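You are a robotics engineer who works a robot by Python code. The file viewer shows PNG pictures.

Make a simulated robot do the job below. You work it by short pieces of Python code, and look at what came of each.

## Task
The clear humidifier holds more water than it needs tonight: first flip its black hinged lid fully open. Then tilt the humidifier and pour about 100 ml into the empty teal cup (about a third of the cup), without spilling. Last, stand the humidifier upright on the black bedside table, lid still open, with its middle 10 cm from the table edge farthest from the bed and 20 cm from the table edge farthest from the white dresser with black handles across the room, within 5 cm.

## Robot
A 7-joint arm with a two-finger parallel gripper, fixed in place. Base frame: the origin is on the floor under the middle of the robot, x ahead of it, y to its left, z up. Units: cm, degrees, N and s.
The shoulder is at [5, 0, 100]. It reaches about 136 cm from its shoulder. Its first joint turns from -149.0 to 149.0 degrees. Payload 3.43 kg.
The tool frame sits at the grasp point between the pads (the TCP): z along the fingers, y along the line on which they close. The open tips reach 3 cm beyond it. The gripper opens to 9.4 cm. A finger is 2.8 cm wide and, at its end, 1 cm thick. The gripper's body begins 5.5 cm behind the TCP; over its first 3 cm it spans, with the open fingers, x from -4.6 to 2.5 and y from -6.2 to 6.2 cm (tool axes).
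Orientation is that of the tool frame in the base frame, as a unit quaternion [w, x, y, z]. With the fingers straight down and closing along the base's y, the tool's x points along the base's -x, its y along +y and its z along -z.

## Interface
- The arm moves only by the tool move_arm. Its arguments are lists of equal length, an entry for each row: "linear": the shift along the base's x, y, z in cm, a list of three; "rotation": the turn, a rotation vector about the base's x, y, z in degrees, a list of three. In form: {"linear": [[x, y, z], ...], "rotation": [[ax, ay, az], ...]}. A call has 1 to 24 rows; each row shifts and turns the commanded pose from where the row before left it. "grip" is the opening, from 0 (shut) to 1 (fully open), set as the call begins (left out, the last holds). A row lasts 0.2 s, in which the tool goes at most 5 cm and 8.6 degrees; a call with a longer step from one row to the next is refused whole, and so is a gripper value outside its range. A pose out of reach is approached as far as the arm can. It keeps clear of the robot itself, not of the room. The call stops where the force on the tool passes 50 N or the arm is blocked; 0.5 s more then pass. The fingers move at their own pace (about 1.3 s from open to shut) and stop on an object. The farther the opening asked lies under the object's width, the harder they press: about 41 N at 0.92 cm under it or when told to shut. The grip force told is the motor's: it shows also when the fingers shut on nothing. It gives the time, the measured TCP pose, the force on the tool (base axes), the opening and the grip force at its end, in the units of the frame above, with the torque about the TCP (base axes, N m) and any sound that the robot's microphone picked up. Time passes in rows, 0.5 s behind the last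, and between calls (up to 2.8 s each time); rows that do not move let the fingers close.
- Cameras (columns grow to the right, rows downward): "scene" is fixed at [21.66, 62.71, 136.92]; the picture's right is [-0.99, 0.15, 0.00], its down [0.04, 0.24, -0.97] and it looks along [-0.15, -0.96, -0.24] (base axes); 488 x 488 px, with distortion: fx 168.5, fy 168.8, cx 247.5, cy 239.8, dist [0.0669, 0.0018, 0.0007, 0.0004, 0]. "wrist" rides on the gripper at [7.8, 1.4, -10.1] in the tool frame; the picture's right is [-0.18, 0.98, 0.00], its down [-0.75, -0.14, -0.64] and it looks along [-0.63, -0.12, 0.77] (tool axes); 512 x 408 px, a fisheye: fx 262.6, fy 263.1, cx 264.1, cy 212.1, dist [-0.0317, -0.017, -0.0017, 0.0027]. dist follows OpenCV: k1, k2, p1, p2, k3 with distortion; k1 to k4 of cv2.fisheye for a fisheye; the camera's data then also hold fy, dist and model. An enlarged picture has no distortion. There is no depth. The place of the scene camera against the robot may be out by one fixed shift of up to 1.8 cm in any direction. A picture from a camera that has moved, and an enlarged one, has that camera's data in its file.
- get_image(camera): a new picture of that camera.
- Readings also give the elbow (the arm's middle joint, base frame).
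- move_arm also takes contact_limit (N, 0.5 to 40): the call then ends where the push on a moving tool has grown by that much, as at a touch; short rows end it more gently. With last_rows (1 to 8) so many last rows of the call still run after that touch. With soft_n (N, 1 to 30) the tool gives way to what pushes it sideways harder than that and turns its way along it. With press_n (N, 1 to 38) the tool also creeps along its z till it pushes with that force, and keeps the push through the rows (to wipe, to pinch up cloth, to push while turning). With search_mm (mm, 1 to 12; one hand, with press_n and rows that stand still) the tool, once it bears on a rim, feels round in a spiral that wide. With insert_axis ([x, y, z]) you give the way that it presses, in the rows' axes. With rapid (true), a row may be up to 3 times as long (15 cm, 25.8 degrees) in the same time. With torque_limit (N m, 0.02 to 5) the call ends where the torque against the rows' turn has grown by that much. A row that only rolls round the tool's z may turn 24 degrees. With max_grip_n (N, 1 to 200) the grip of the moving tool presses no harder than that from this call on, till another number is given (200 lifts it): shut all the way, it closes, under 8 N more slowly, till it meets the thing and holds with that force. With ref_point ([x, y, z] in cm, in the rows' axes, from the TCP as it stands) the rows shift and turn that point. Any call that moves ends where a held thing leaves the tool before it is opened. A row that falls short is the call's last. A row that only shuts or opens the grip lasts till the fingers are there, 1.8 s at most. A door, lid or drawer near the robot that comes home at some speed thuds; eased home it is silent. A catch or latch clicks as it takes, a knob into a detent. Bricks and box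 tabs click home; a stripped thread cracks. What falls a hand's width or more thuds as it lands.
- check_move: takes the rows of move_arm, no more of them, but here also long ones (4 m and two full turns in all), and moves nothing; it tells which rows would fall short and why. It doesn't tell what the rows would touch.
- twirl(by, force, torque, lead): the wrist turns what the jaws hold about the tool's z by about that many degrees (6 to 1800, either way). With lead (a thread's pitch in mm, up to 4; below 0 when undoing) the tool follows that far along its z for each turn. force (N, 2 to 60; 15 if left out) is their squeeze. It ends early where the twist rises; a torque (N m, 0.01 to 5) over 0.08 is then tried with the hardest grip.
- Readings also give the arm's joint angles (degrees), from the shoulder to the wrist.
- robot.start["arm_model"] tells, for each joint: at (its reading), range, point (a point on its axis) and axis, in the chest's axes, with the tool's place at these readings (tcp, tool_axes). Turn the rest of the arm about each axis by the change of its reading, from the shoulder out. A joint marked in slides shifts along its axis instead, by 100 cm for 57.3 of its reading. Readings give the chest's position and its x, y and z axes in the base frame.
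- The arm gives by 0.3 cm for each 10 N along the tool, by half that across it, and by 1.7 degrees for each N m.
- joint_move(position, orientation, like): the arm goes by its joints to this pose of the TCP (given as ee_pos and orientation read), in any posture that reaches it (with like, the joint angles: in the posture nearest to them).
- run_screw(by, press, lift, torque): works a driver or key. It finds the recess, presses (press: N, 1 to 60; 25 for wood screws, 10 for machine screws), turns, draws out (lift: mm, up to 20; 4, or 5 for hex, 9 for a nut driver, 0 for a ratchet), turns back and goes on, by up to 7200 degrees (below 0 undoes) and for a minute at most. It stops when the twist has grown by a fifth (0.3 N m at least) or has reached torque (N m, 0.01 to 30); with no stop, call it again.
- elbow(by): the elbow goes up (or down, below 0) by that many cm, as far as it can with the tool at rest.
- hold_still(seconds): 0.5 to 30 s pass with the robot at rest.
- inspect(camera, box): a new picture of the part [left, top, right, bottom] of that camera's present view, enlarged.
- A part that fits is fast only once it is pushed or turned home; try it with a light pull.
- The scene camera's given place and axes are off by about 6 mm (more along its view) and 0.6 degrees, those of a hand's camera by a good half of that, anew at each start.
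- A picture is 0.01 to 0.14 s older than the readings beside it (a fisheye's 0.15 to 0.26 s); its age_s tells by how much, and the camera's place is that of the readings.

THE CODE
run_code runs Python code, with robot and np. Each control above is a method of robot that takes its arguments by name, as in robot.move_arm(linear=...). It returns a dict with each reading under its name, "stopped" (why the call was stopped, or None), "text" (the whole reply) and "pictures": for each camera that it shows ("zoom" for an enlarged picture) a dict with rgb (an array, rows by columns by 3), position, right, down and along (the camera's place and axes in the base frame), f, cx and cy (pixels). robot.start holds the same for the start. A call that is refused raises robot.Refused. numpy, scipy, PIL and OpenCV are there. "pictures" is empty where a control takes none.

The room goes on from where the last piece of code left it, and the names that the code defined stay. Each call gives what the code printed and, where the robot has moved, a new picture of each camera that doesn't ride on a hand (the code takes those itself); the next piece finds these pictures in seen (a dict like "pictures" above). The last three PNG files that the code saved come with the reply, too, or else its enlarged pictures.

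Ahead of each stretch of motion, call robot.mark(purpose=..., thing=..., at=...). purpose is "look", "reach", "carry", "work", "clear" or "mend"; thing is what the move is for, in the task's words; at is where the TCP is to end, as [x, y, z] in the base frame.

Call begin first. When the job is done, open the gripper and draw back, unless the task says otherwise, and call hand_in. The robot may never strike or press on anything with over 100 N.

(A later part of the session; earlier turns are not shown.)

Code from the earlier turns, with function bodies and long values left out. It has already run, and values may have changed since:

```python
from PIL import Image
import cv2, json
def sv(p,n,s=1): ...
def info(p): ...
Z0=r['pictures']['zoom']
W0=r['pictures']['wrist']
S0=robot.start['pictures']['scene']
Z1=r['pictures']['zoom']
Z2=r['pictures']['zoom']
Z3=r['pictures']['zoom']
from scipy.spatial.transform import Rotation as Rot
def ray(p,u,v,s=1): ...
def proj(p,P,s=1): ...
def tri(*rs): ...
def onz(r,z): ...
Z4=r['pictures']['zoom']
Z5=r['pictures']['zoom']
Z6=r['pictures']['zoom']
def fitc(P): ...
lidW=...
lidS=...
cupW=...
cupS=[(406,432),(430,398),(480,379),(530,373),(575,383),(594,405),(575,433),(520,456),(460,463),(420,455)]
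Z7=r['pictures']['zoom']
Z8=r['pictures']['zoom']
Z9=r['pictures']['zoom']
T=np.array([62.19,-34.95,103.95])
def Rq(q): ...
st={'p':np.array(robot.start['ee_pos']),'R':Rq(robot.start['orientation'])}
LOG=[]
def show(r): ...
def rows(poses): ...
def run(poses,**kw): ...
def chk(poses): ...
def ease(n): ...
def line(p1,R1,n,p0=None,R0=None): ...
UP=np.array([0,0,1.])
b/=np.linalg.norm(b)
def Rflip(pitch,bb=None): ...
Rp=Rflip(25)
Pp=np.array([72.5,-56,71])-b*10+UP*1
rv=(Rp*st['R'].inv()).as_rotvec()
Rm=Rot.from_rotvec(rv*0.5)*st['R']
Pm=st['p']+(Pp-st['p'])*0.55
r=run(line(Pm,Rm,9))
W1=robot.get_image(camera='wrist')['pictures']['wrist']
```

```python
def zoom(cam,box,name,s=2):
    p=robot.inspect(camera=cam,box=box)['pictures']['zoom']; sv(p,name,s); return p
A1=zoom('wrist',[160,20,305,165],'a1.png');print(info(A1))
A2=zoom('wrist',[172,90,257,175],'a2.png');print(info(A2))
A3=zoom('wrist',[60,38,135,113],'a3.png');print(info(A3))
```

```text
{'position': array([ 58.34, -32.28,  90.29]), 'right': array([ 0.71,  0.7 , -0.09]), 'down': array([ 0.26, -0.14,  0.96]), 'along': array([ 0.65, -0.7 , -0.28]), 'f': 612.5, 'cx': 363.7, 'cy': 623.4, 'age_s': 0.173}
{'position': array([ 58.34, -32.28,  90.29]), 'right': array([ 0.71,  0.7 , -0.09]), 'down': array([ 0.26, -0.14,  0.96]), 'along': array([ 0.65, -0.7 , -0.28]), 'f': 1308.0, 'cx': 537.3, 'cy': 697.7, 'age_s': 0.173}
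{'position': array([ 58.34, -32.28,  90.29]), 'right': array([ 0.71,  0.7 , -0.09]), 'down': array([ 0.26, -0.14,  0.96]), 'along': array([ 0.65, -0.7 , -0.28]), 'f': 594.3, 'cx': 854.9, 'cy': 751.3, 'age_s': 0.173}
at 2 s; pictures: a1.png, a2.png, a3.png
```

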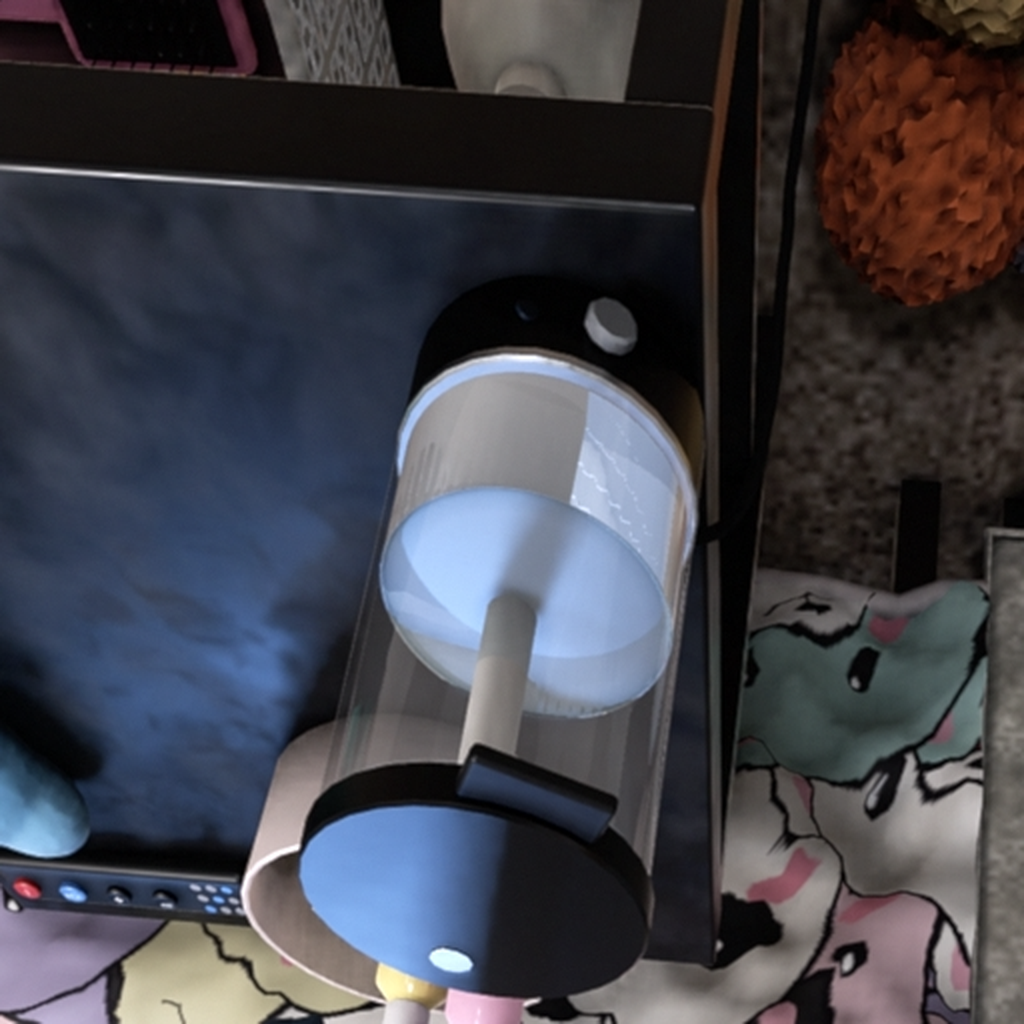

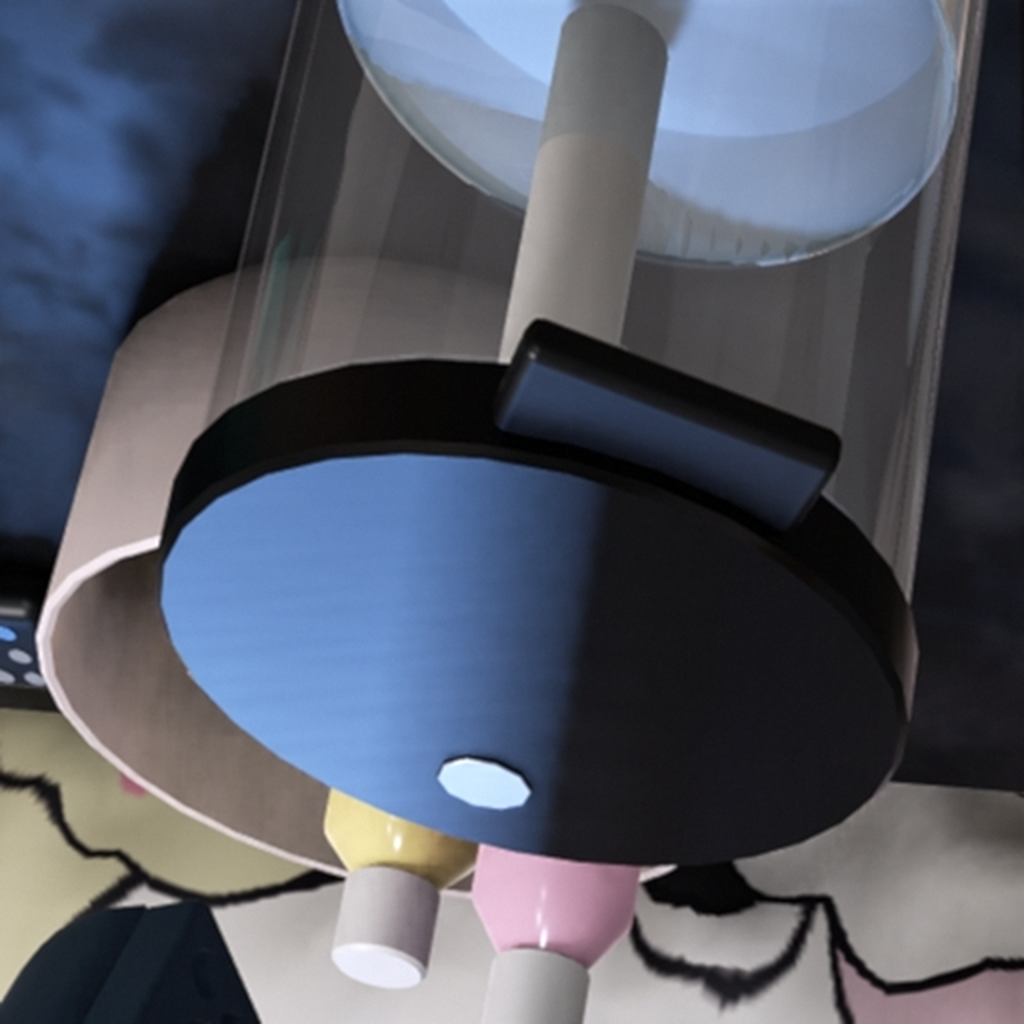

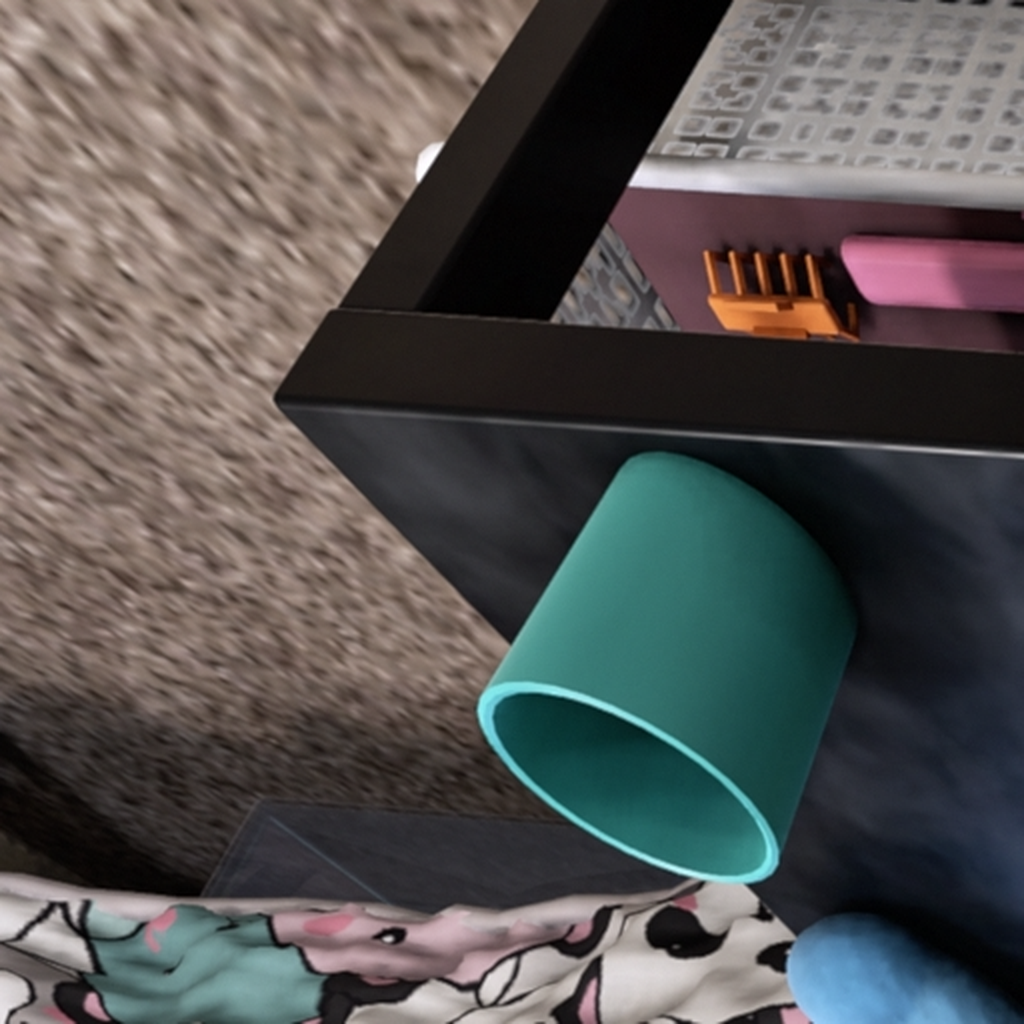

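```python
for n,a,c in [('corner near',ray(A1,697,208,2),ray(Z2,897,342,2)),('corner far',ray(A3,276,401,2),ray(Z5,343,253,2)),
  ('nozzle',ray(A2,484,783,2),ray(Z2,414,741,2)),('button',ray(A1,612,323,2),ray(Z2,799,371,2)),
  ('tab1',ray(A2,835,462,2),ray(Z2,719,636,2)),('tab2',ray(A2,532,350,2),ray(Z2,623,524,2)),
  ('red',ray(A1,26,889,2),ray(Z3,491,869,2)),('blue',ray(A1,72,893,2),ray(Z3,513,879,2)),
  ('yellowcap',ray(A2,379,965,2),ray(Z2,79,958,2))]:
    print(n,*tri(a,c))
lidA=[(161,590),(175,540),(230,492),(320,461),(420,453),(520,464),(600,487),(700,520),(800,570),(880,645),(908,725),(890,780),(830,832),(740,860),(640,865),(520,850),(400,820),(300,775),(220,712),(175,650)]
cupA=[(478,712),(490,688),(530,683),(600,701),(680,741),(745,797),(779,860),(765,880),(730,883),(660,864),(580,824),(515,772),(488,740)]
for z in (71,71.5,72,72.5,73):
    print(z,fitc([onz(ray(Z2,*p,2),z) for p in lidW])[:2],fitc([onz(ray(A2,*p,2),z) for p in lidA])[:2])
for z in (61.5,62,62.5,63,63.5):
    print(z,fitc([onz(ray(Z5,*p,2),z) for p in cupW])[:2],fitc([onz(ray(A3,*p,2),z) for p in cupA])[:2])
```

```text
corner near [ 72.78 -53.16  52.7 ] [0.02 0.02]
corner far [ 42.28 -83.78  51.99] [0.05 0.05]
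nozzle [ 75.19 -64.39  71.63] [0.07 0.07]
button [ 72.45 -56.13  54.75] [0.06 0.06]
tab1 [ 73.98 -54.85  71.08] [0.03 0.03]
tab2 [ 70.41 -55.92  71.16] [0.04 0.04]
red [  70.25 -105.35   55.55] [0.14 0.14]
blue [  72.17 -103.77   55.44] [0.13 0.13]
yellowcap [ 84.64 -86.    64.78] [0.09 0.09]
71 (array([ 74.58, -61.82]), np.float64(5.204107717415801)) (array([ 74.68, -62.38]), np.float64(5.256795054961642))
71.5 (array([ 74.35, -61.49]), np.float64(5.143580760944899)) (array([ 74.26, -61.6 ]), np.float64(5.1205380550924895))
72 (array([ 74.12, -61.16]), np.float64(5.083053804473619)) (array([ 73.84, -60.82]), np.float64(4.9842810552232715))
72.5 (array([ 73.88, -60.83]), np.float64(5.0225268480008145)) (array([ 73.41, -60.04]), np.float64(4.848024055353418))
73 (array([ 73.65, -60.5 ]), np.float64(4.961999891529638)) (array([ 72.99, -59.26]), np.float64(4.71176705548365))
61.5 (array([ 53.21, -78.7 ]), np.float64(3.5499581346441884)) (array([ 53.03, -79.14]), np.float64(3.6455839431944645))
62 (array([ 53.22, -78.27]), np.float64(3.516142568492662)) (array([ 53.12, -78.33]), np.float64(3.5822705714818297))
62.5 (array([ 53.23, -77.84]), np.float64(3.482327002340593)) (array([ 53.21, -77.51]), np.float64(3.5189571997704174))
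63 (array([ 53.25, -77.41]), np.float64(3.4485114361875686)) (array([ 53.3, -76.7]), np.float64(3.4556438280584523))
63.5 (array([ 53.26, -76.98]), np.float64(3.414695870034892)) (array([ 53.39, -75.88]), np.float64(3.3923304563459027))
at 2 s; pictures: none, as the robot has not moved
```

```python
b=np.array([0.295,-0.955,0]);b/=np.linalg.norm(b);hx=np.array([-b[1],b[0],0])
Et=np.array([-1.4,0,3.])
tab=np.array([72.2,-55.39,71.12])
Rp=Rflip(20);E=tab-2.5*b;E[2]=69.6;Pp=E-Rp.apply(Et);print(Pp)
robot.mark(purpose='reach',thing='black hinged lid of the humidifier',at=[float(x) for x in Pp])
r=run(line(Pp,Rp,11),grip=0.0)
W2=robot.get_image(camera='wrist')['pictures']['wrist'];sv(W2,'w2.png',2)
B1=zoom('wrist',[170,60,340,230],'b1.png');print(info(B1))
B2=zoom('scene',[132,275,177,320],'b2.png')
```

```text
[ 70.49 -49.85  69.31]
time_s: 4.8
ee_pos: [70.63, -49.77, 69.32]
orientation: [0.463, 0.486, 0.658, -0.34]
wrist_force: [-1.0, -0.1, -0.2]
wrist_torque: [-0.02, 0.01, -0.01]
opening: 0.0
grasp_force: 28.0
joint angles: [28.0, 70.6, 6.7, 5.9, -81.5, -41.9, 97.3]
joints allow a turn about the tool's z of: [70.0, -270.0]
{'position': array([ 68.34, -37.8 ,  65.37]), 'right': array([0.96, 0.23, 0.18]), 'down': array([-0.24,  0.29,  0.93]), 'along': array([ 0.16, -0.93,  0.33]), 'f': 654.0, 'cx': 286.1, 'cy': 463.3, 'age_s': 0.174}
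at 5 s; pictures: scene, w2.png, b1.png, b2.png
```

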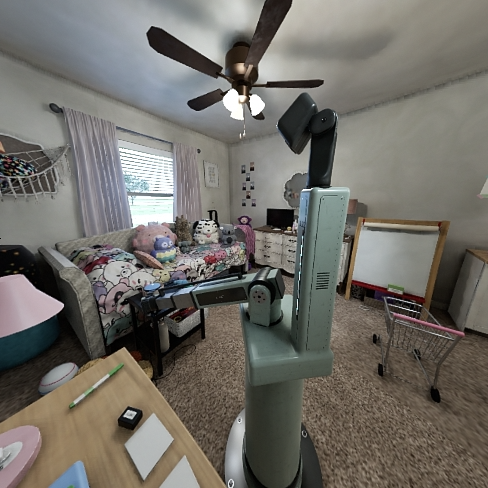

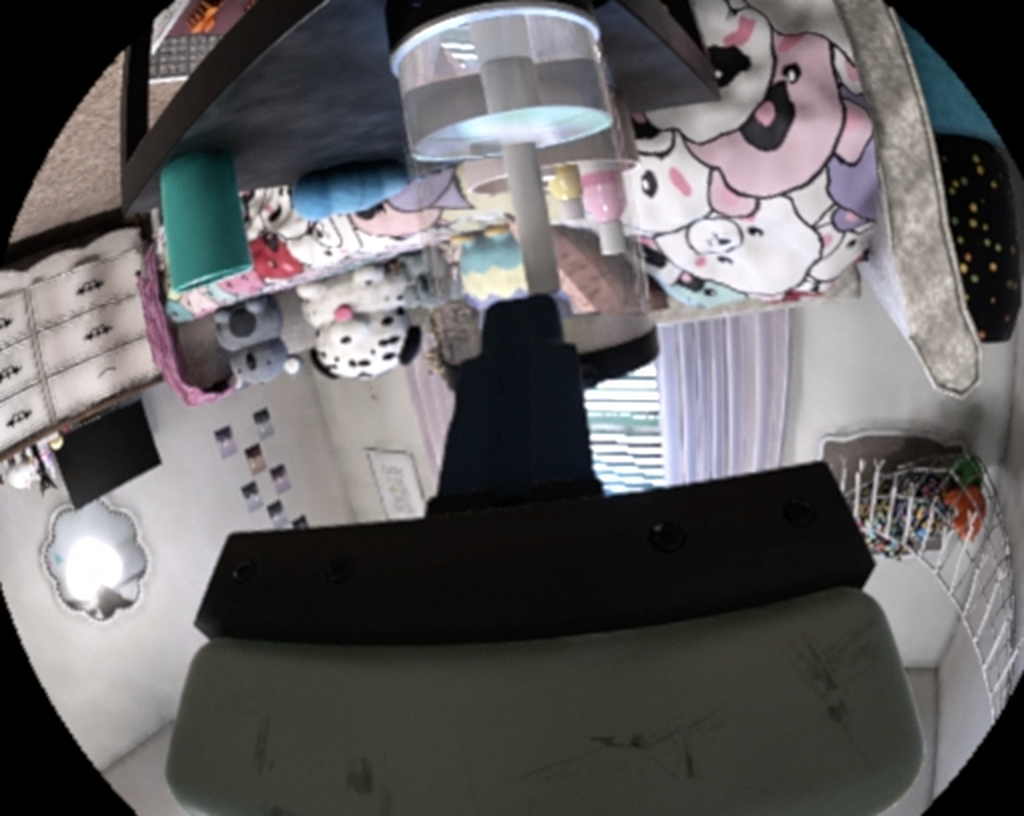

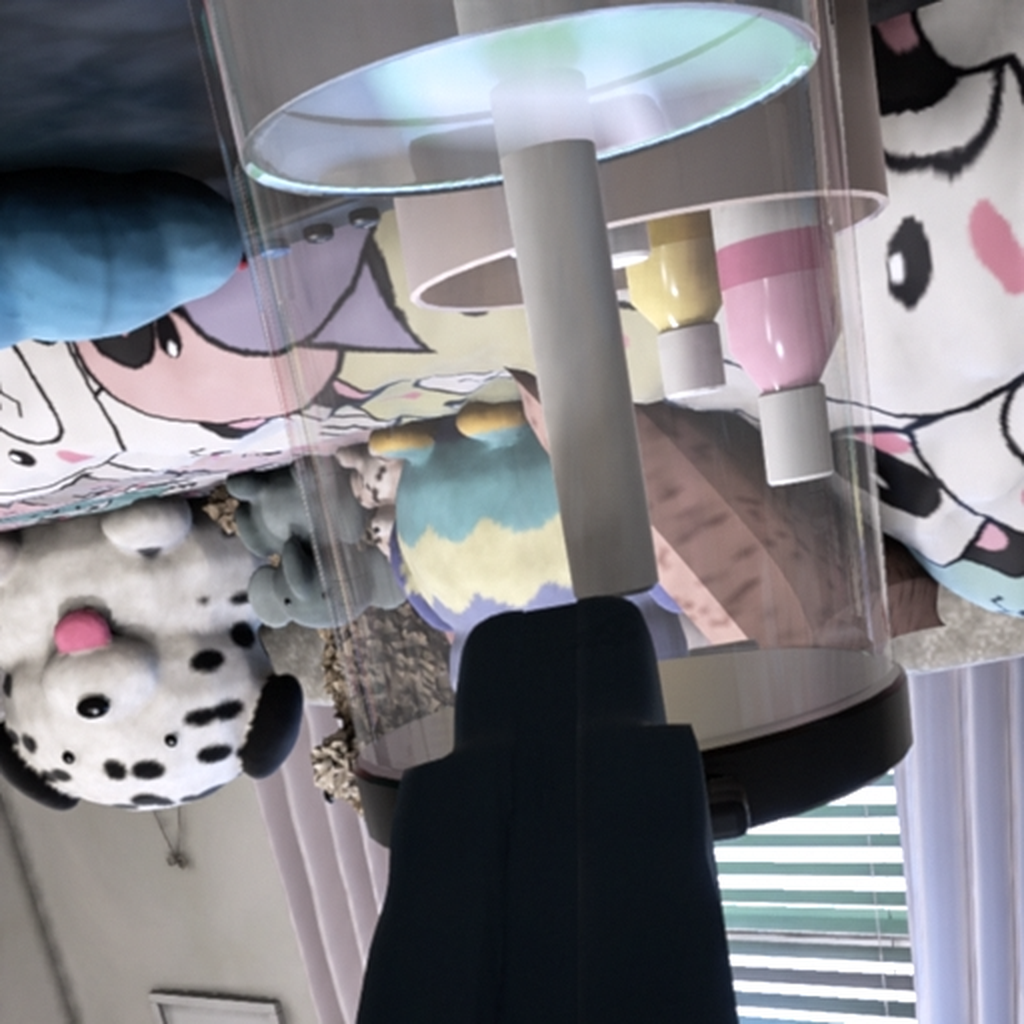

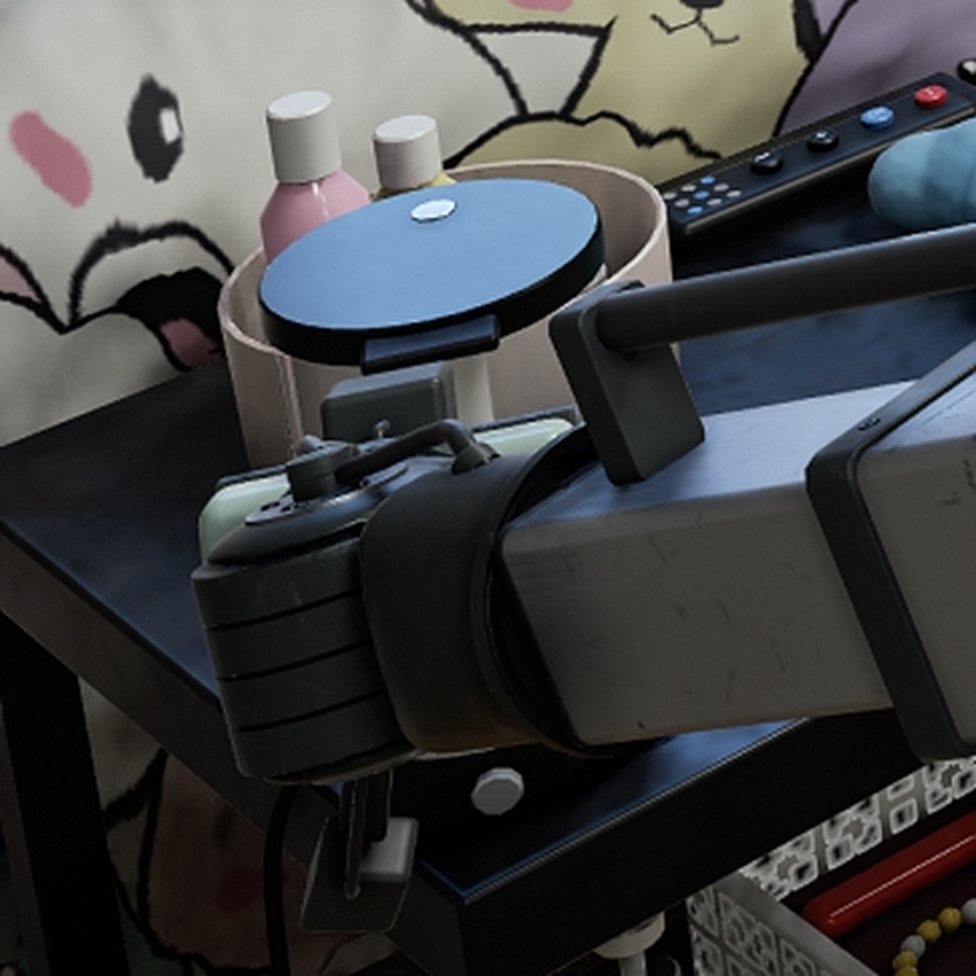

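```python
B3=zoom('wrist',[185,0,325,110],'b3.png');print(info(B3))
B4=zoom('wrist',[50,65,140,155],'b4.png');print(info(B4))
def circ(c,r,z,n=90): 
    a=np.linspace(0,2*np.pi,n);return np.c_[c[0]+r*np.cos(a),c[1]+r*np.sin(a),np.full(n,z)]
def overlay(p,curves,name,s=2,gain=1.0):
    im=cv2.resize(np.asarray(p['rgb']).astype('uint8'),None,fx=s,fy=s,interpolation=cv2.INTER_CUBIC)
    if gain!=1: im=(255*(im/255.)**(1/gain)).astype('uint8')
    cols=[(255,0,0),(0,255,0),(255,255,0),(255,0,255),(0,255,255),(255,128,0)]
    for i,c in enumerate(curves):
        for u,v in proj(p,c,s):
            if abs(u)<5000 and abs(v)<5000: cv2.circle(im,(int(round(u)),int(round(v))),1 if len(c)>10 else 3,cols[i%6],-1)
    Image.fromarray(im).save(name)
C=np.array([74.25,-61.4,0])
Rn=Rq(r['orientation']);Pn=np.array(r['ee_pos'])
overlay(B1,[circ(C,5.12,71.65),circ(C,5.12,70.6),circ(C,4.75,61),np.array([[73.98,-54.85,71.08],[70.41,-55.92,71.16]]),Pn+Rn.apply([[1.4,1,3],[1.4,-1,3],[1.4,0,3],[-1.4,0,3]])],'o.png',gain=1.8)
```

```text
{'position': array([ 68.34, -37.8 ,  65.37]), 'right': array([0.96, 0.23, 0.18]), 'down': array([-0.24,  0.29,  0.93]), 'along': array([ 0.16, -0.93,  0.33]), 'f': 673.2, 'cx': 292.1, 'cy': 785.5, 'age_s': 0.174}
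{'position': array([ 68.34, -37.8 ,  65.37]), 'right': array([0.96, 0.23, 0.18]), 'down': array([-0.24,  0.29,  0.93]), 'along': array([ 0.16, -0.93,  0.33]), 'f': 574.6, 'cx': 814.5, 'cy': 604.6, 'age_s': 0.174}
at 5 s; pictures: b3.png, b4.png, o.png
```

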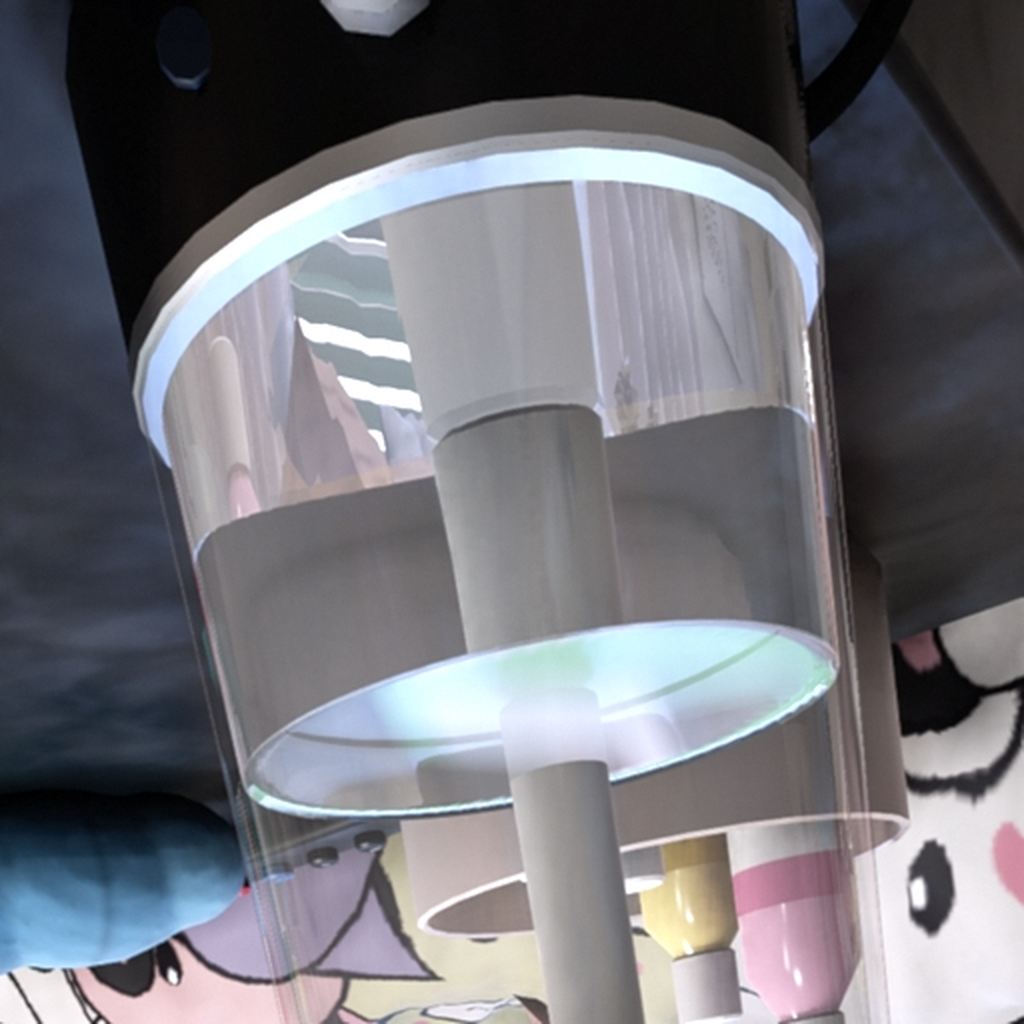

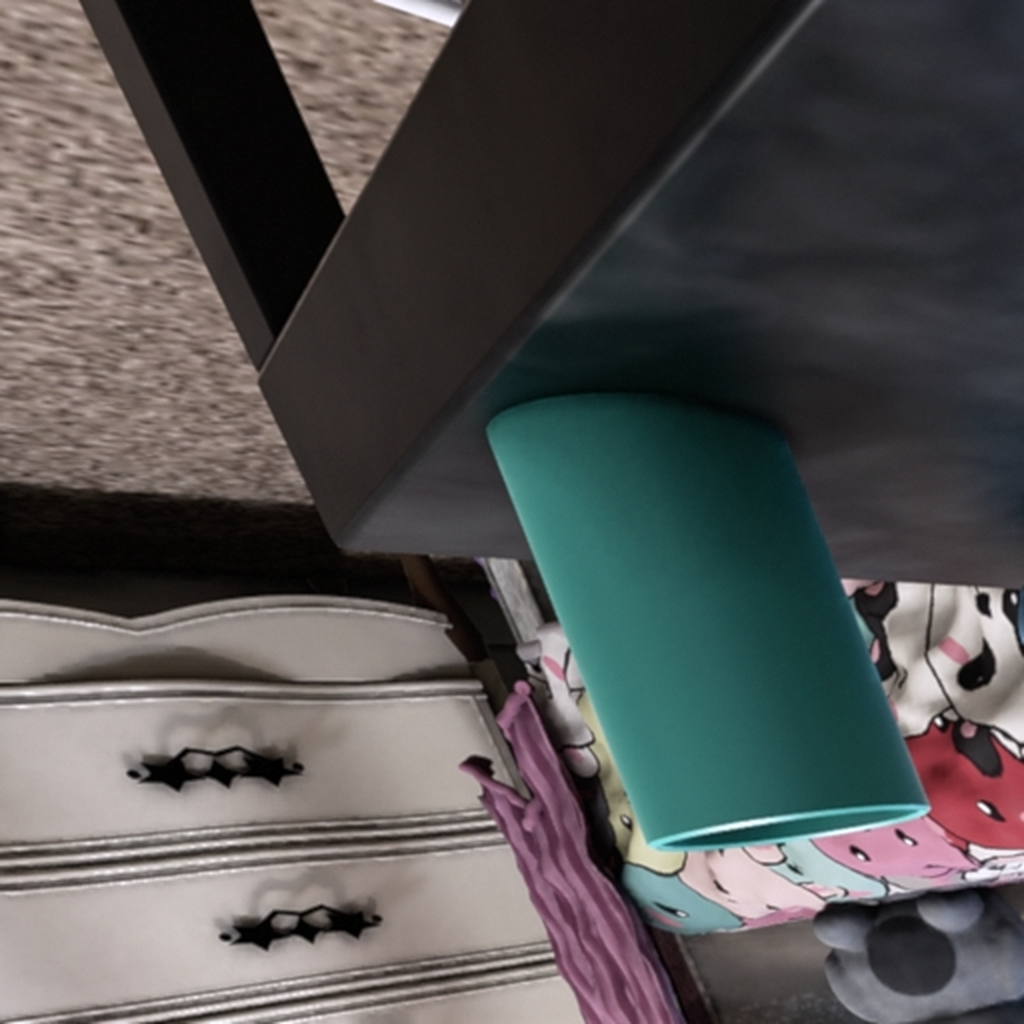

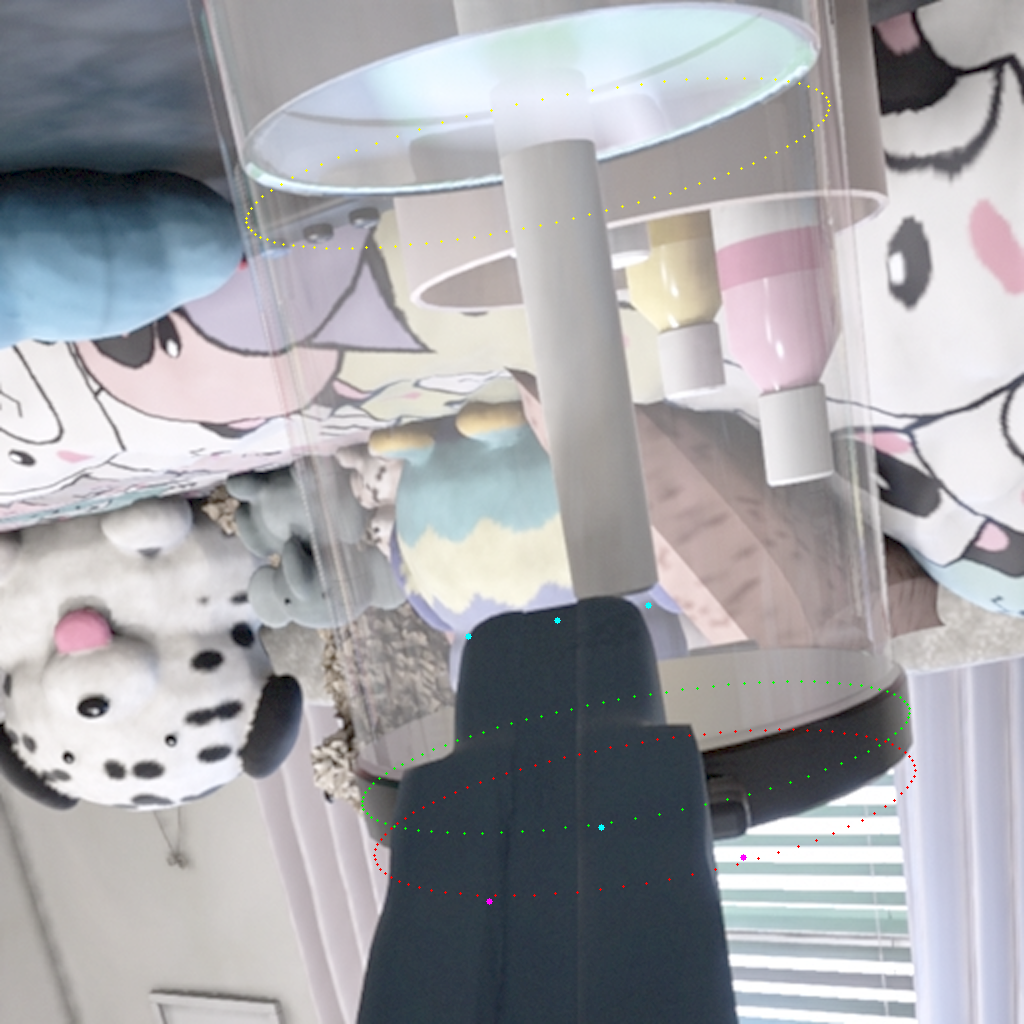

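```python
from scipy.optimize import least_squares
def camR(p):
    M=np.c_[p['right'],p['down'],p['along']];u,_,vt=np.linalg.svd(M);return u@vt
def adj(p,dt,dr):
    M=camR(p);q=dict(p);q['position']=np.array(p['position'])+M@dt
    M2=M@Rot.from_rotvec(np.radians(dr)).as_matrix();q['right'],q['down'],q['along']=M2.T;return q
def key(p): return tuple(np.round(p['position'],0))
PTS={'A':[(Z2,897,342),(A1,697,208),(Z1,464,899)],'B':[(Z5,343,253),(A3,276,401),(B4,341,546),(Z4,812,548)],
 'noz':[(Z2,414,741),(A2,484,783),(Z1,433,210)],'btn':[(Z2,799,371),(A1,612,323),(Z1,497,793)],
 'tab1':[(Z2,719,636),(A2,835,462),(B1,742,833),(Z1,365,364)],'tab2':[(Z2,623,524),(A2,532,350),(Z1,498,337)],
 'red':[(Z3,491,869),(A1,26,889),(Z1,931,93)],'blue':[(Z3,513,879),(A1,72,893),(Z1,877,115)],
 'ycap':[(Z6,341,735),(A2,379,965),(B1,696,391),(Z1,405,127)],'pcap':[(Z6,443,824),(B1,801,480),(Z1,299,103)]}
watB=[(245,165),(265,125),(340,80),(450,42),(570,14),(700,2),(780,12),(820,48),(790,85),(700,129),(610,160),(490,186),(380,195),(290,192)]
watA=[(381,570),(400,522),(450,494),(510,487),(580,508),(640,555),(672,620),(660,678),(610,711),(550,714),(450,680),(400,630)]
watS=[(321,585),(345,540),(420,494),(520,470),(590,473),(624,505),(600,555),(540,593),(450,619),(380,622),(335,608)]
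ringB=[(134,385),(160,312),(240,238),(330,184),(450,146),(580,130),(680,142),(770,183),(820,245)]
lidbB=[(905,674),(880,696),(800,726),(710,749),(360,773),(390,783)]
lidbA=[(195,441),(250,396),(330,370),(420,359),(495,363),(850,522),(895,575)]
lidtB=[(913,742),(890,771),(820,806),(760,826)]
cupB=[(648,842),(680,830),(760,816),(850,806),(915,803),(930,808),(900,822),(820,839),(720,850),(665,850)]
cupbB=[(500,412),(540,399),(610,392),(690,400),(760,418)]
cupbA=[(640,455),(680,455),(740,482),(800,530),(845,585)]
cupbS=[(450,676),(490,684),(540,680),(580,662)]
CIR=[('h','zl','rl',Z2,lidW),('h','zl','rl',A2,lidA),('h','zl','rl',Z1,lidS),('h','zl','rl',B1,lidtB),('h','zr','rl',B1,lidbB),('h','zr','rl',A2,lidbA),
 ('h','zw','rw',B1,watB),('h','zw','rw',A1,watA),('h','zw','rw',Z1,watS),('h','zg','rg',B3,ringB),
 ('c','zc','rc',Z5,cupW),('c','zc','rc',A3,cupA),('c','zc','rc',B4,cupB),('c','zc','rc',Z4,cupS),('c','zt','rb',B4,cupbB),('c','zt','rb',A3,cupbA),('c','zt','rb',Z4,cupbS)]
par={'wt':np.zeros(3),'wr':np.zeros(3),'st':np.zeros(3),'sr':np.zeros(3),'h':np.array([74.25,-61.4]),'c':np.array([53.15,-78.2])}
for k,v in dict(zl=71.6,rl=5.1,zr=70.5,zw=60,rw=4.7,zg=56,rg=5.2,zc=62,rc=3.55,zt=52.3,rb=3.4).items(): par[k]=np.array([float(v)])
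for n,o in PTS.items(): par[n]=tri(*[ray(p,u,v,2) for p,u,v in o])[0]
views=[key(W0),key(W1),key(W2)]
for i in range(3): par['v%d'%i]=np.zeros(6)
def unpack(x,par):
    d={};i=0
    for k,v in par.items(): d[k]=x[i:i+len(v)];i+=len(v)
    return d
def cam(p,d):
    if key(p)==key(S0): return adj(p,d['st'],d['sr'])
    v=d['v%d'%views.index(key(p))] if key(p) in views else np.zeros(6)
    return adj(p,d['wt']+v[:3],d['wr']+v[3:])
def cdist(q,P,pts,s=2):
    uv=proj(q,P,s);a=uv[:-1];e=uv[1:]-a;pts=np.array(pts,float)
    w=pts[:,None]-a[None];t=np.clip((w*e).sum(2)/(e*e).sum(1),0,1);dd=np.linalg.norm(w-t[...,None]*e,axis=2);j=dd.argmin(1);i=np.arange(len(pts))
    return dd[i,j]*np.sign(e[j,0]*w[i,j,1]-e[j,1]*w[i,j,0])
Pn2,Rn2=Pn.copy(),Rn
def res(x):
    d=unpack(x,par);o=[d['wt']/0.25,d['wr']/0.25,d['st']/1.2,d['sr']/0.4]
    for i in range(len(views)): o+=[d['v%d'%i][:3]/0.06,d['v%d'%i][3:]/0.08]
    for n,ob in PTS.items():
        for p,u,v in ob: o.append((proj(cam(p,d),d[n],2)[0]-[u,v])/2.)
    for c,z,rr,p,pts in CIR: o.append(cdist(cam(p,d),circ(d[c],d[rr][0],d[z][0]),pts)/3.)
    o.append(np.array([d['A'][2]+.08-d['zt'][0],d['B'][2]+.08-d['zt'][0]])/0.08)
    o.append((proj(cam(Z7,d),[T+[0,-4.7,-3],T+[0,5.6,-3]],2)-[[535,754],[423,856]]).ravel()/5)
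    o.append((proj(cam(B1,d),Pn2+Rn2.apply([1.4,0,3]),2)[0]-[552,604])/8)
    return np.concatenate(o)
sol=least_squares(res,np.concatenate(list(par.values())),loss='soft_l1');D=unpack(sol.x,par)
print(sol.cost,np.abs(sol.fun).max(),len(sol.fun))
for k,v in D.items(): print(k,v)
for p in [(292,686),(440,828)]:
    print([onz(ray(cam(Z2,D),*p,2),z) for z in (70,70.5,71)])
```

```text
42.78635369827556 2.9228204841584224 271
wt [-0.01  0.22 -0.06]
wr [ 0.38  0.11 -0.05]
st [-0.4   1.46  0.03]
sr [-0.06 -0.01  0.03]
h [ 74.36 -61.57]
c [ 53.11 -78.39]
zl [71.31]
rl [5.12]
zr [69.96]
zw [60.13]
rw [4.69]
zg [55.39]
rg [5.01]
zc [61.85]
rc [3.58]
zt [51.86]
rb [3.17]
A [ 72.91 -53.34  51.82]
B [ 42.1  -84.02  51.76]
noz [ 75.34 -64.53  71.33]
btn [ 72.71 -56.5   53.63]
tab1 [ 74.07 -54.87  70.86]
tab2 [ 70.46 -55.97  70.95]
red [  70.49 -106.38   54.56]
blue [  72.45 -104.67   54.46]
ycap [ 85.36 -87.01  63.81]
pcap [ 87.09 -82.3   67.39]
v0 [-0.    0.01 -0.   -0.06 -0.03  0.04]
v1 [-0.02 -0.02 -0.05  0.1   0.23 -0.07]
v2 [ 0.02  0.02  0.04  0.01 -0.04  0.02]
[array([ 73.67, -67.96,  70.  ]), array([ 73.45, -67.57,  70.5 ]), array([ 73.24, -67.18,  71.  ])]
[array([ 78.95, -66.31,  70.  ]), array([ 78.67, -65.94,  70.5 ]), array([ 78.4 , -65.57,  71.  ])]
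at 5 s; pictures: none, as the robot has not moved
```

```python
C=np.array([*D['h'],0]);H=C+5.45*b+70.5*UP
def arc(phi,rho,pitch):
    f=np.radians(phi);E=H+rho*(-np.cos(f)*b+np.sin(f)*UP);R=Rflip(pitch);return (E-R.apply(Et),R)
ps=[arc(-4,13.7,20),arc(-4.3,12.6,20),arc(-4.5,11.6,20),arc(-4,11.1,20),arc(-2.5,11.0,20),arc(-1,11.0,20),arc(1,11,20),arc(4,11,20),arc(8,11,20.5),arc(13,11,21.5),arc(19,11,23),arc(25,10.95,25),arc(31,10.9,27.5),arc(36,10.9,30),arc(40,10.9,32)]
robot.mark(purpose='work',thing='black hinged lid of the humidifier',at=[float(x) for x in ps[-1][0]])
r=run(ps)
W3=robot.get_image(camera='wrist')['pictures']['wrist'];sv(W3,'w3.png',2)
C2=zoom('scene',[125,260,185,320],'c2.png')
```

```text
time_s: 8.3
ee_pos: [72.54, -55.38, 77.94]
orientation: [0.388, 0.521, 0.704, -0.288]
wrist_force: [0.9, 0.6, -0.5]
wrist_torque: [0.02, -0.04, -0.01]
opening: 0.0
grasp_force: 28.0
joint angles: [32.1, 81.2, 7.5, 6.7, -52.3, -44.5, 67.5]
joints allow a turn about the tool's z of: [100.0, -240.0]
at 8 s; pictures: scene, w3.png, c2.png
```

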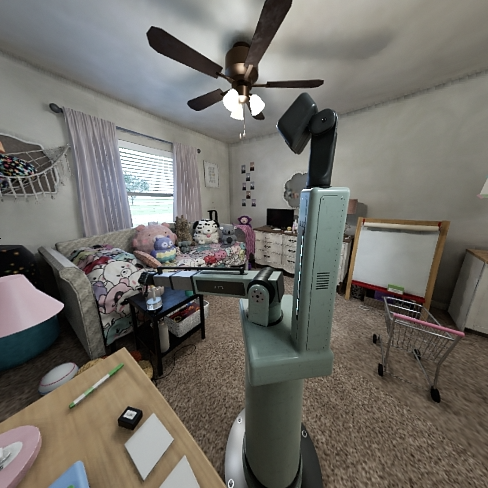

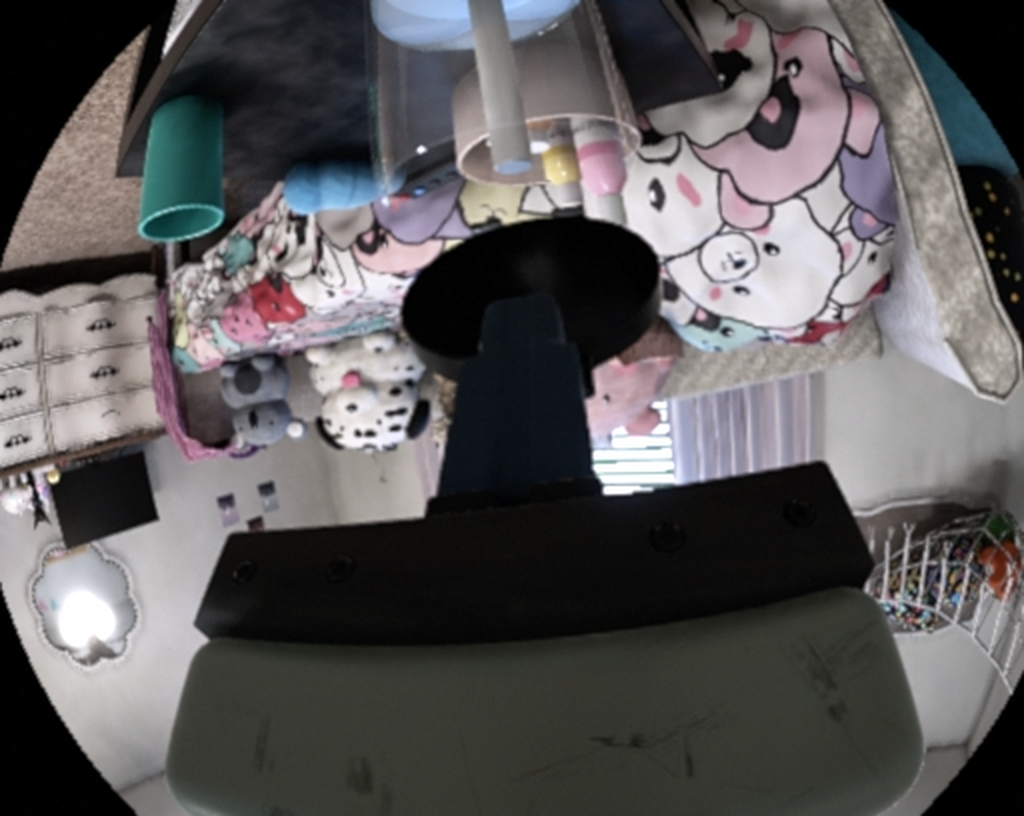

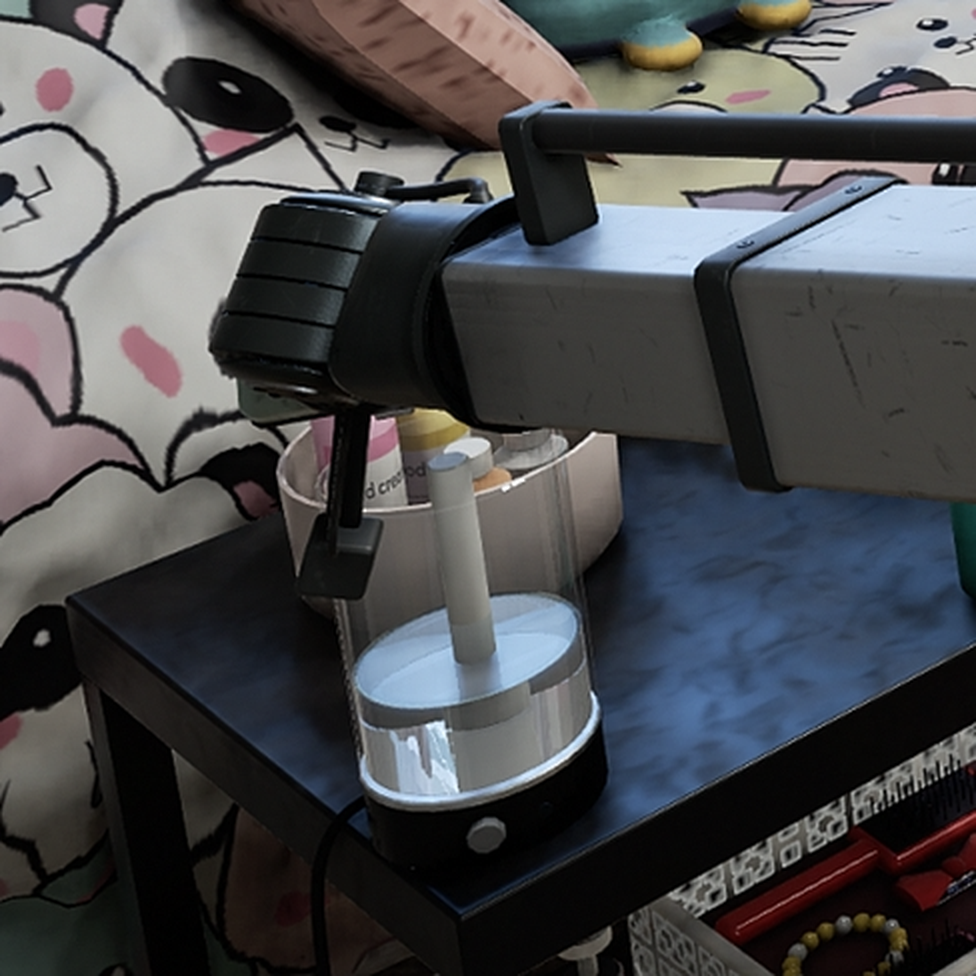

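```python
C3=robot.inspect(camera='scene',box=[132,275,177,320])['pictures']['zoom']
def shift(p,q,box):
    l,t,rr,bb=[v//2 for v in box]
    a=cv2.cvtColor(np.asarray(p['rgb']).astype('uint8'),cv2.COLOR_RGB2GRAY);c=cv2.cvtColor(np.asarray(q['rgb']).astype('uint8'),cv2.COLOR_RGB2GRAY)
    a=cv2.resize(a,None,fx=4,fy=4,interpolation=cv2.INTER_CUBIC);c=cv2.resize(c,None,fx=4,fy=4,interpolation=cv2.INTER_CUBIC)
    m=cv2.matchTemplate(c,a[4*t:4*bb,4*l:4*rr],cv2.TM_CCOEFF_NORMED);_,mx,_,loc=cv2.minMaxLoc(m);return (loc[0]/4-l,loc[1]/4-t,round(mx,2))
print(shift(Z1,C3,[460,755,540,830]),shift(Z1,C3,[430,480,530,580]))
C1=zoom('wrist',[175,40,345,210],'c1.png')
def lidcurve(th,Hh=None,z=70.0,rr=5.12):
    Hh=H if Hh is None else Hh
    return Hh+Rot.from_rotvec(hx*np.radians(th)).apply(circ(C,rr,z)-Hh)
print(Rot.from_rotvec(hx*np.radians(40)).apply(-b))
overlay(cam(C1,D),[lidcurve(41),lidcurve(41,z=71.3),circ(C,4.95,70.0)],'o.png',gain=2)
```

```text
(0.0, 0.0, 0.99) (0.0, 0.0, 1.0)
[-0.23  0.73  0.64]
at 8 s; pictures: c1.png, o.png
```

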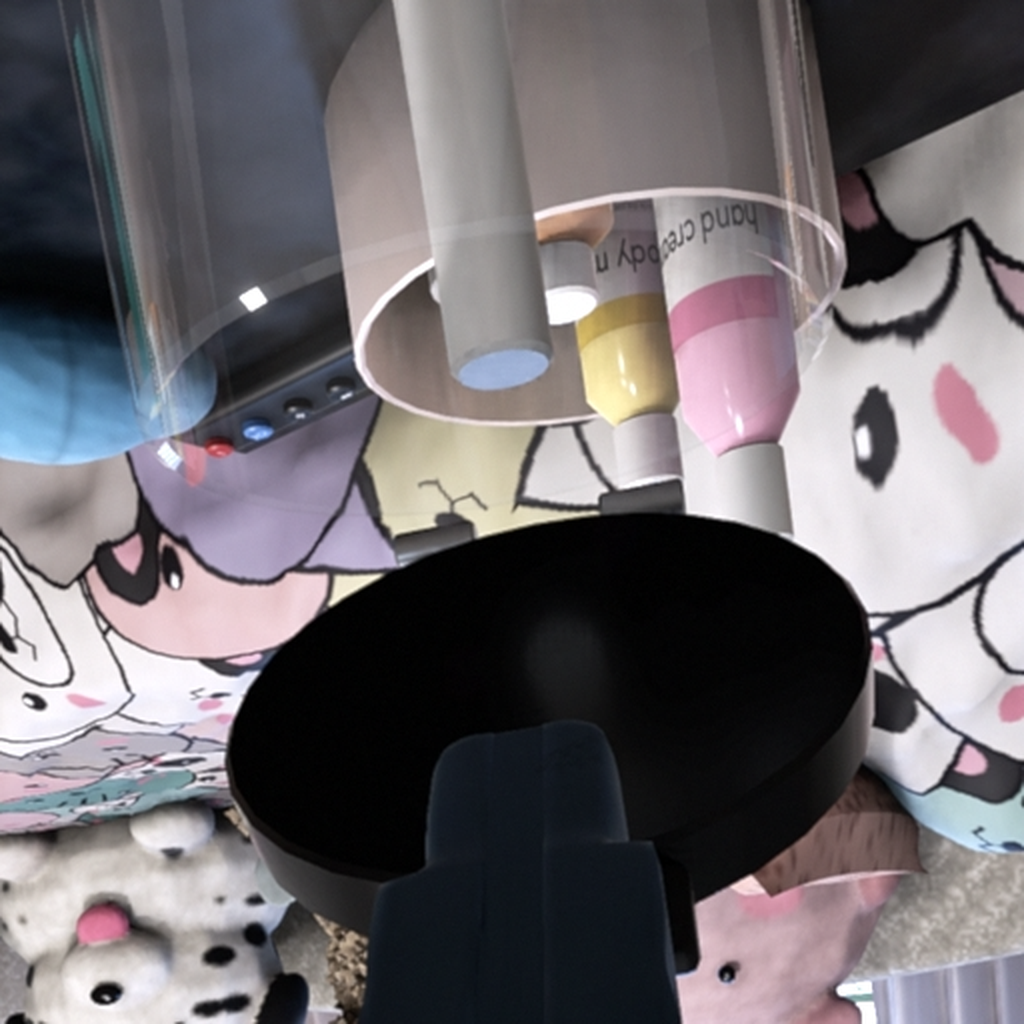

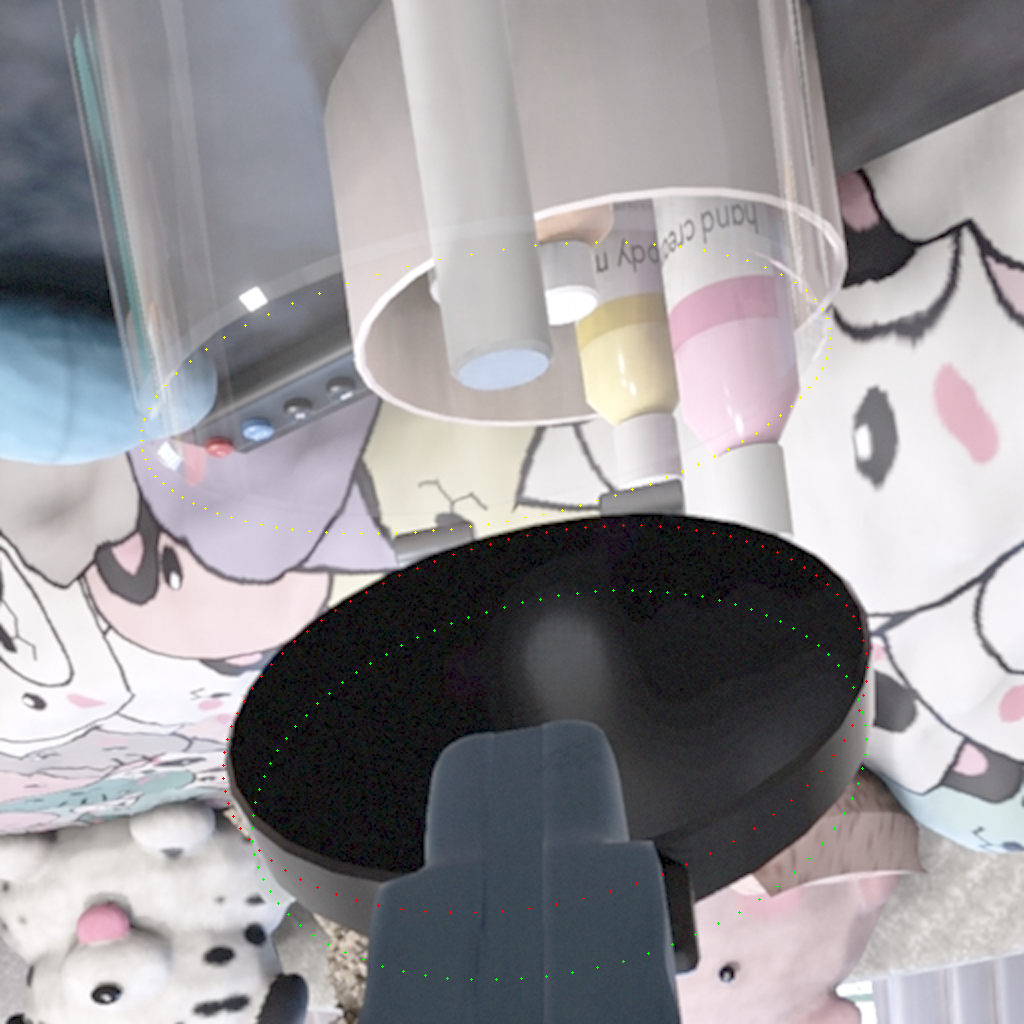

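```python
h1=tri(ray(cam(C1,D),397,549,2),ray(cam(Z2,D),294,685,2));h2=tri(ray(cam(C1,D),682,498,2),ray(cam(Z2,D),444,826,2));print(h1,h2)
hm=(h1[0]+h2[0])/2;print((hm-C)@b,(hm-C)@hx,hm[2],np.degrees(np.arctan2(*(h2[0]-h1[0])[[1,0]])))
print('wick',tri(ray(cam(C1,D),502,368,2),ray(cam(C2,D),448,461,2),ray(cam(B1,D),617,588,2)))
lu=[(227,760),(250,685),(330,610),(440,550),(540,523),(650,513),(750,528),(830,570),(869,650),(845,720),(780,775),(700,820),(340,870),(270,838)]
def f(x): return cdist(cam(C1,D),lidcurve(x[0],C+x[1]*b+x[2]*UP),lu)
s_=least_squares(f,[40,5.4,70.3]);print(s_.x,s_.fun)
print('tab corner',tri(ray(cam(C1,D),694,965,2),(C+1.85*hx+80*UP,UP)))
o,d_=ray(cam(C1,D),694,965,2);P=o+d_*((C+1.8*hx-o)@hx)/(d_@hx);print(P,(P-C)@b)
E=np.array(r['ee_pos'])+Rq(r['orientation']).apply(Et);print('E',E,(E-C)@b,(E-C)@hx)
```

```text
(array([ 73.63, -67.95,  69.89]), array([0.06, 0.06])) (array([ 78.9 , -66.17,  69.98]), array([0.02, 0.02]))
5.808812272924252 0.1929474247323329 69.93580402986885 18.7425038244169
wick (array([ 75.41, -64.66,  68.06]), array([0.07, 0.06, 0.02]))
[39.62  5.29 70.09] [ 4.25  4.91  5.69 -0.01 -1.26 -3.31 -3.33 -3.51 -6.56 -6.93  2.03  5.39
 -1.44 -1.36]
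tab corner (array([ 76.15, -61.01,  78.35]), array([0.02, 0.02]))
[ 74.14 -54.74  77.81] -6.584703421803433
E [ 73.5  -58.52  77.52] -3.164525869039709 0.06955516031795404
at 8 s; pictures: none, as the robot has not moved
```

```python
H=C+5.5*b+70.1*UP
ps=[arc(f_,rho,p_) for f_,rho,p_ in [(43,11.35,34),(47,11.3,37),(53,11.25,42),(60,11.25,48),(67,11.25,54),(74,11.25,60),(80,11.25,65),(85,11.25,69),(89,11.25,72),(92,11.25,74)]]
robot.mark(purpose='work',thing='black hinged lid of the humidifier',at=[float(x) for x in ps[-1][0]])
r=run(ps)
W4=robot.get_image(camera='wrist')['pictures']['wrist'];sv(W4,'w4.png',2)
C3=robot.inspect(camera='scene',box=[132,275,177,320])['pictures']['zoom']
print(shift(Z1,C3,[460,755,540,830]),shift(Z1,C3,[430,480,530,580]))
D2=zoom('scene',[125,255,190,320],'d2.png')
D1=zoom('wrist',[150,0,370,220],'d1.png')
```

```text
time_s: 10.6
ee_pos: [75.42, -65.13, 83.86]
orientation: [0.113, 0.587, 0.797, -0.084]
wrist_force: [0.2, -0.5, -0.4]
wrist_torque: [0.01, -0.02, -0.03]
opening: 0.0
grasp_force: 28.4
joint angles: [41.0, 91.9, 12.2, 11.4, -8.7, -78.2, 32.6]
joints allow a turn about the tool's z of: [140.0, -200.0]
(0.0, 0.0, 1.0) (0.0, 0.25, 0.99)
at 11 s; pictures: scene, w4.png, d2.png, d1.png
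```

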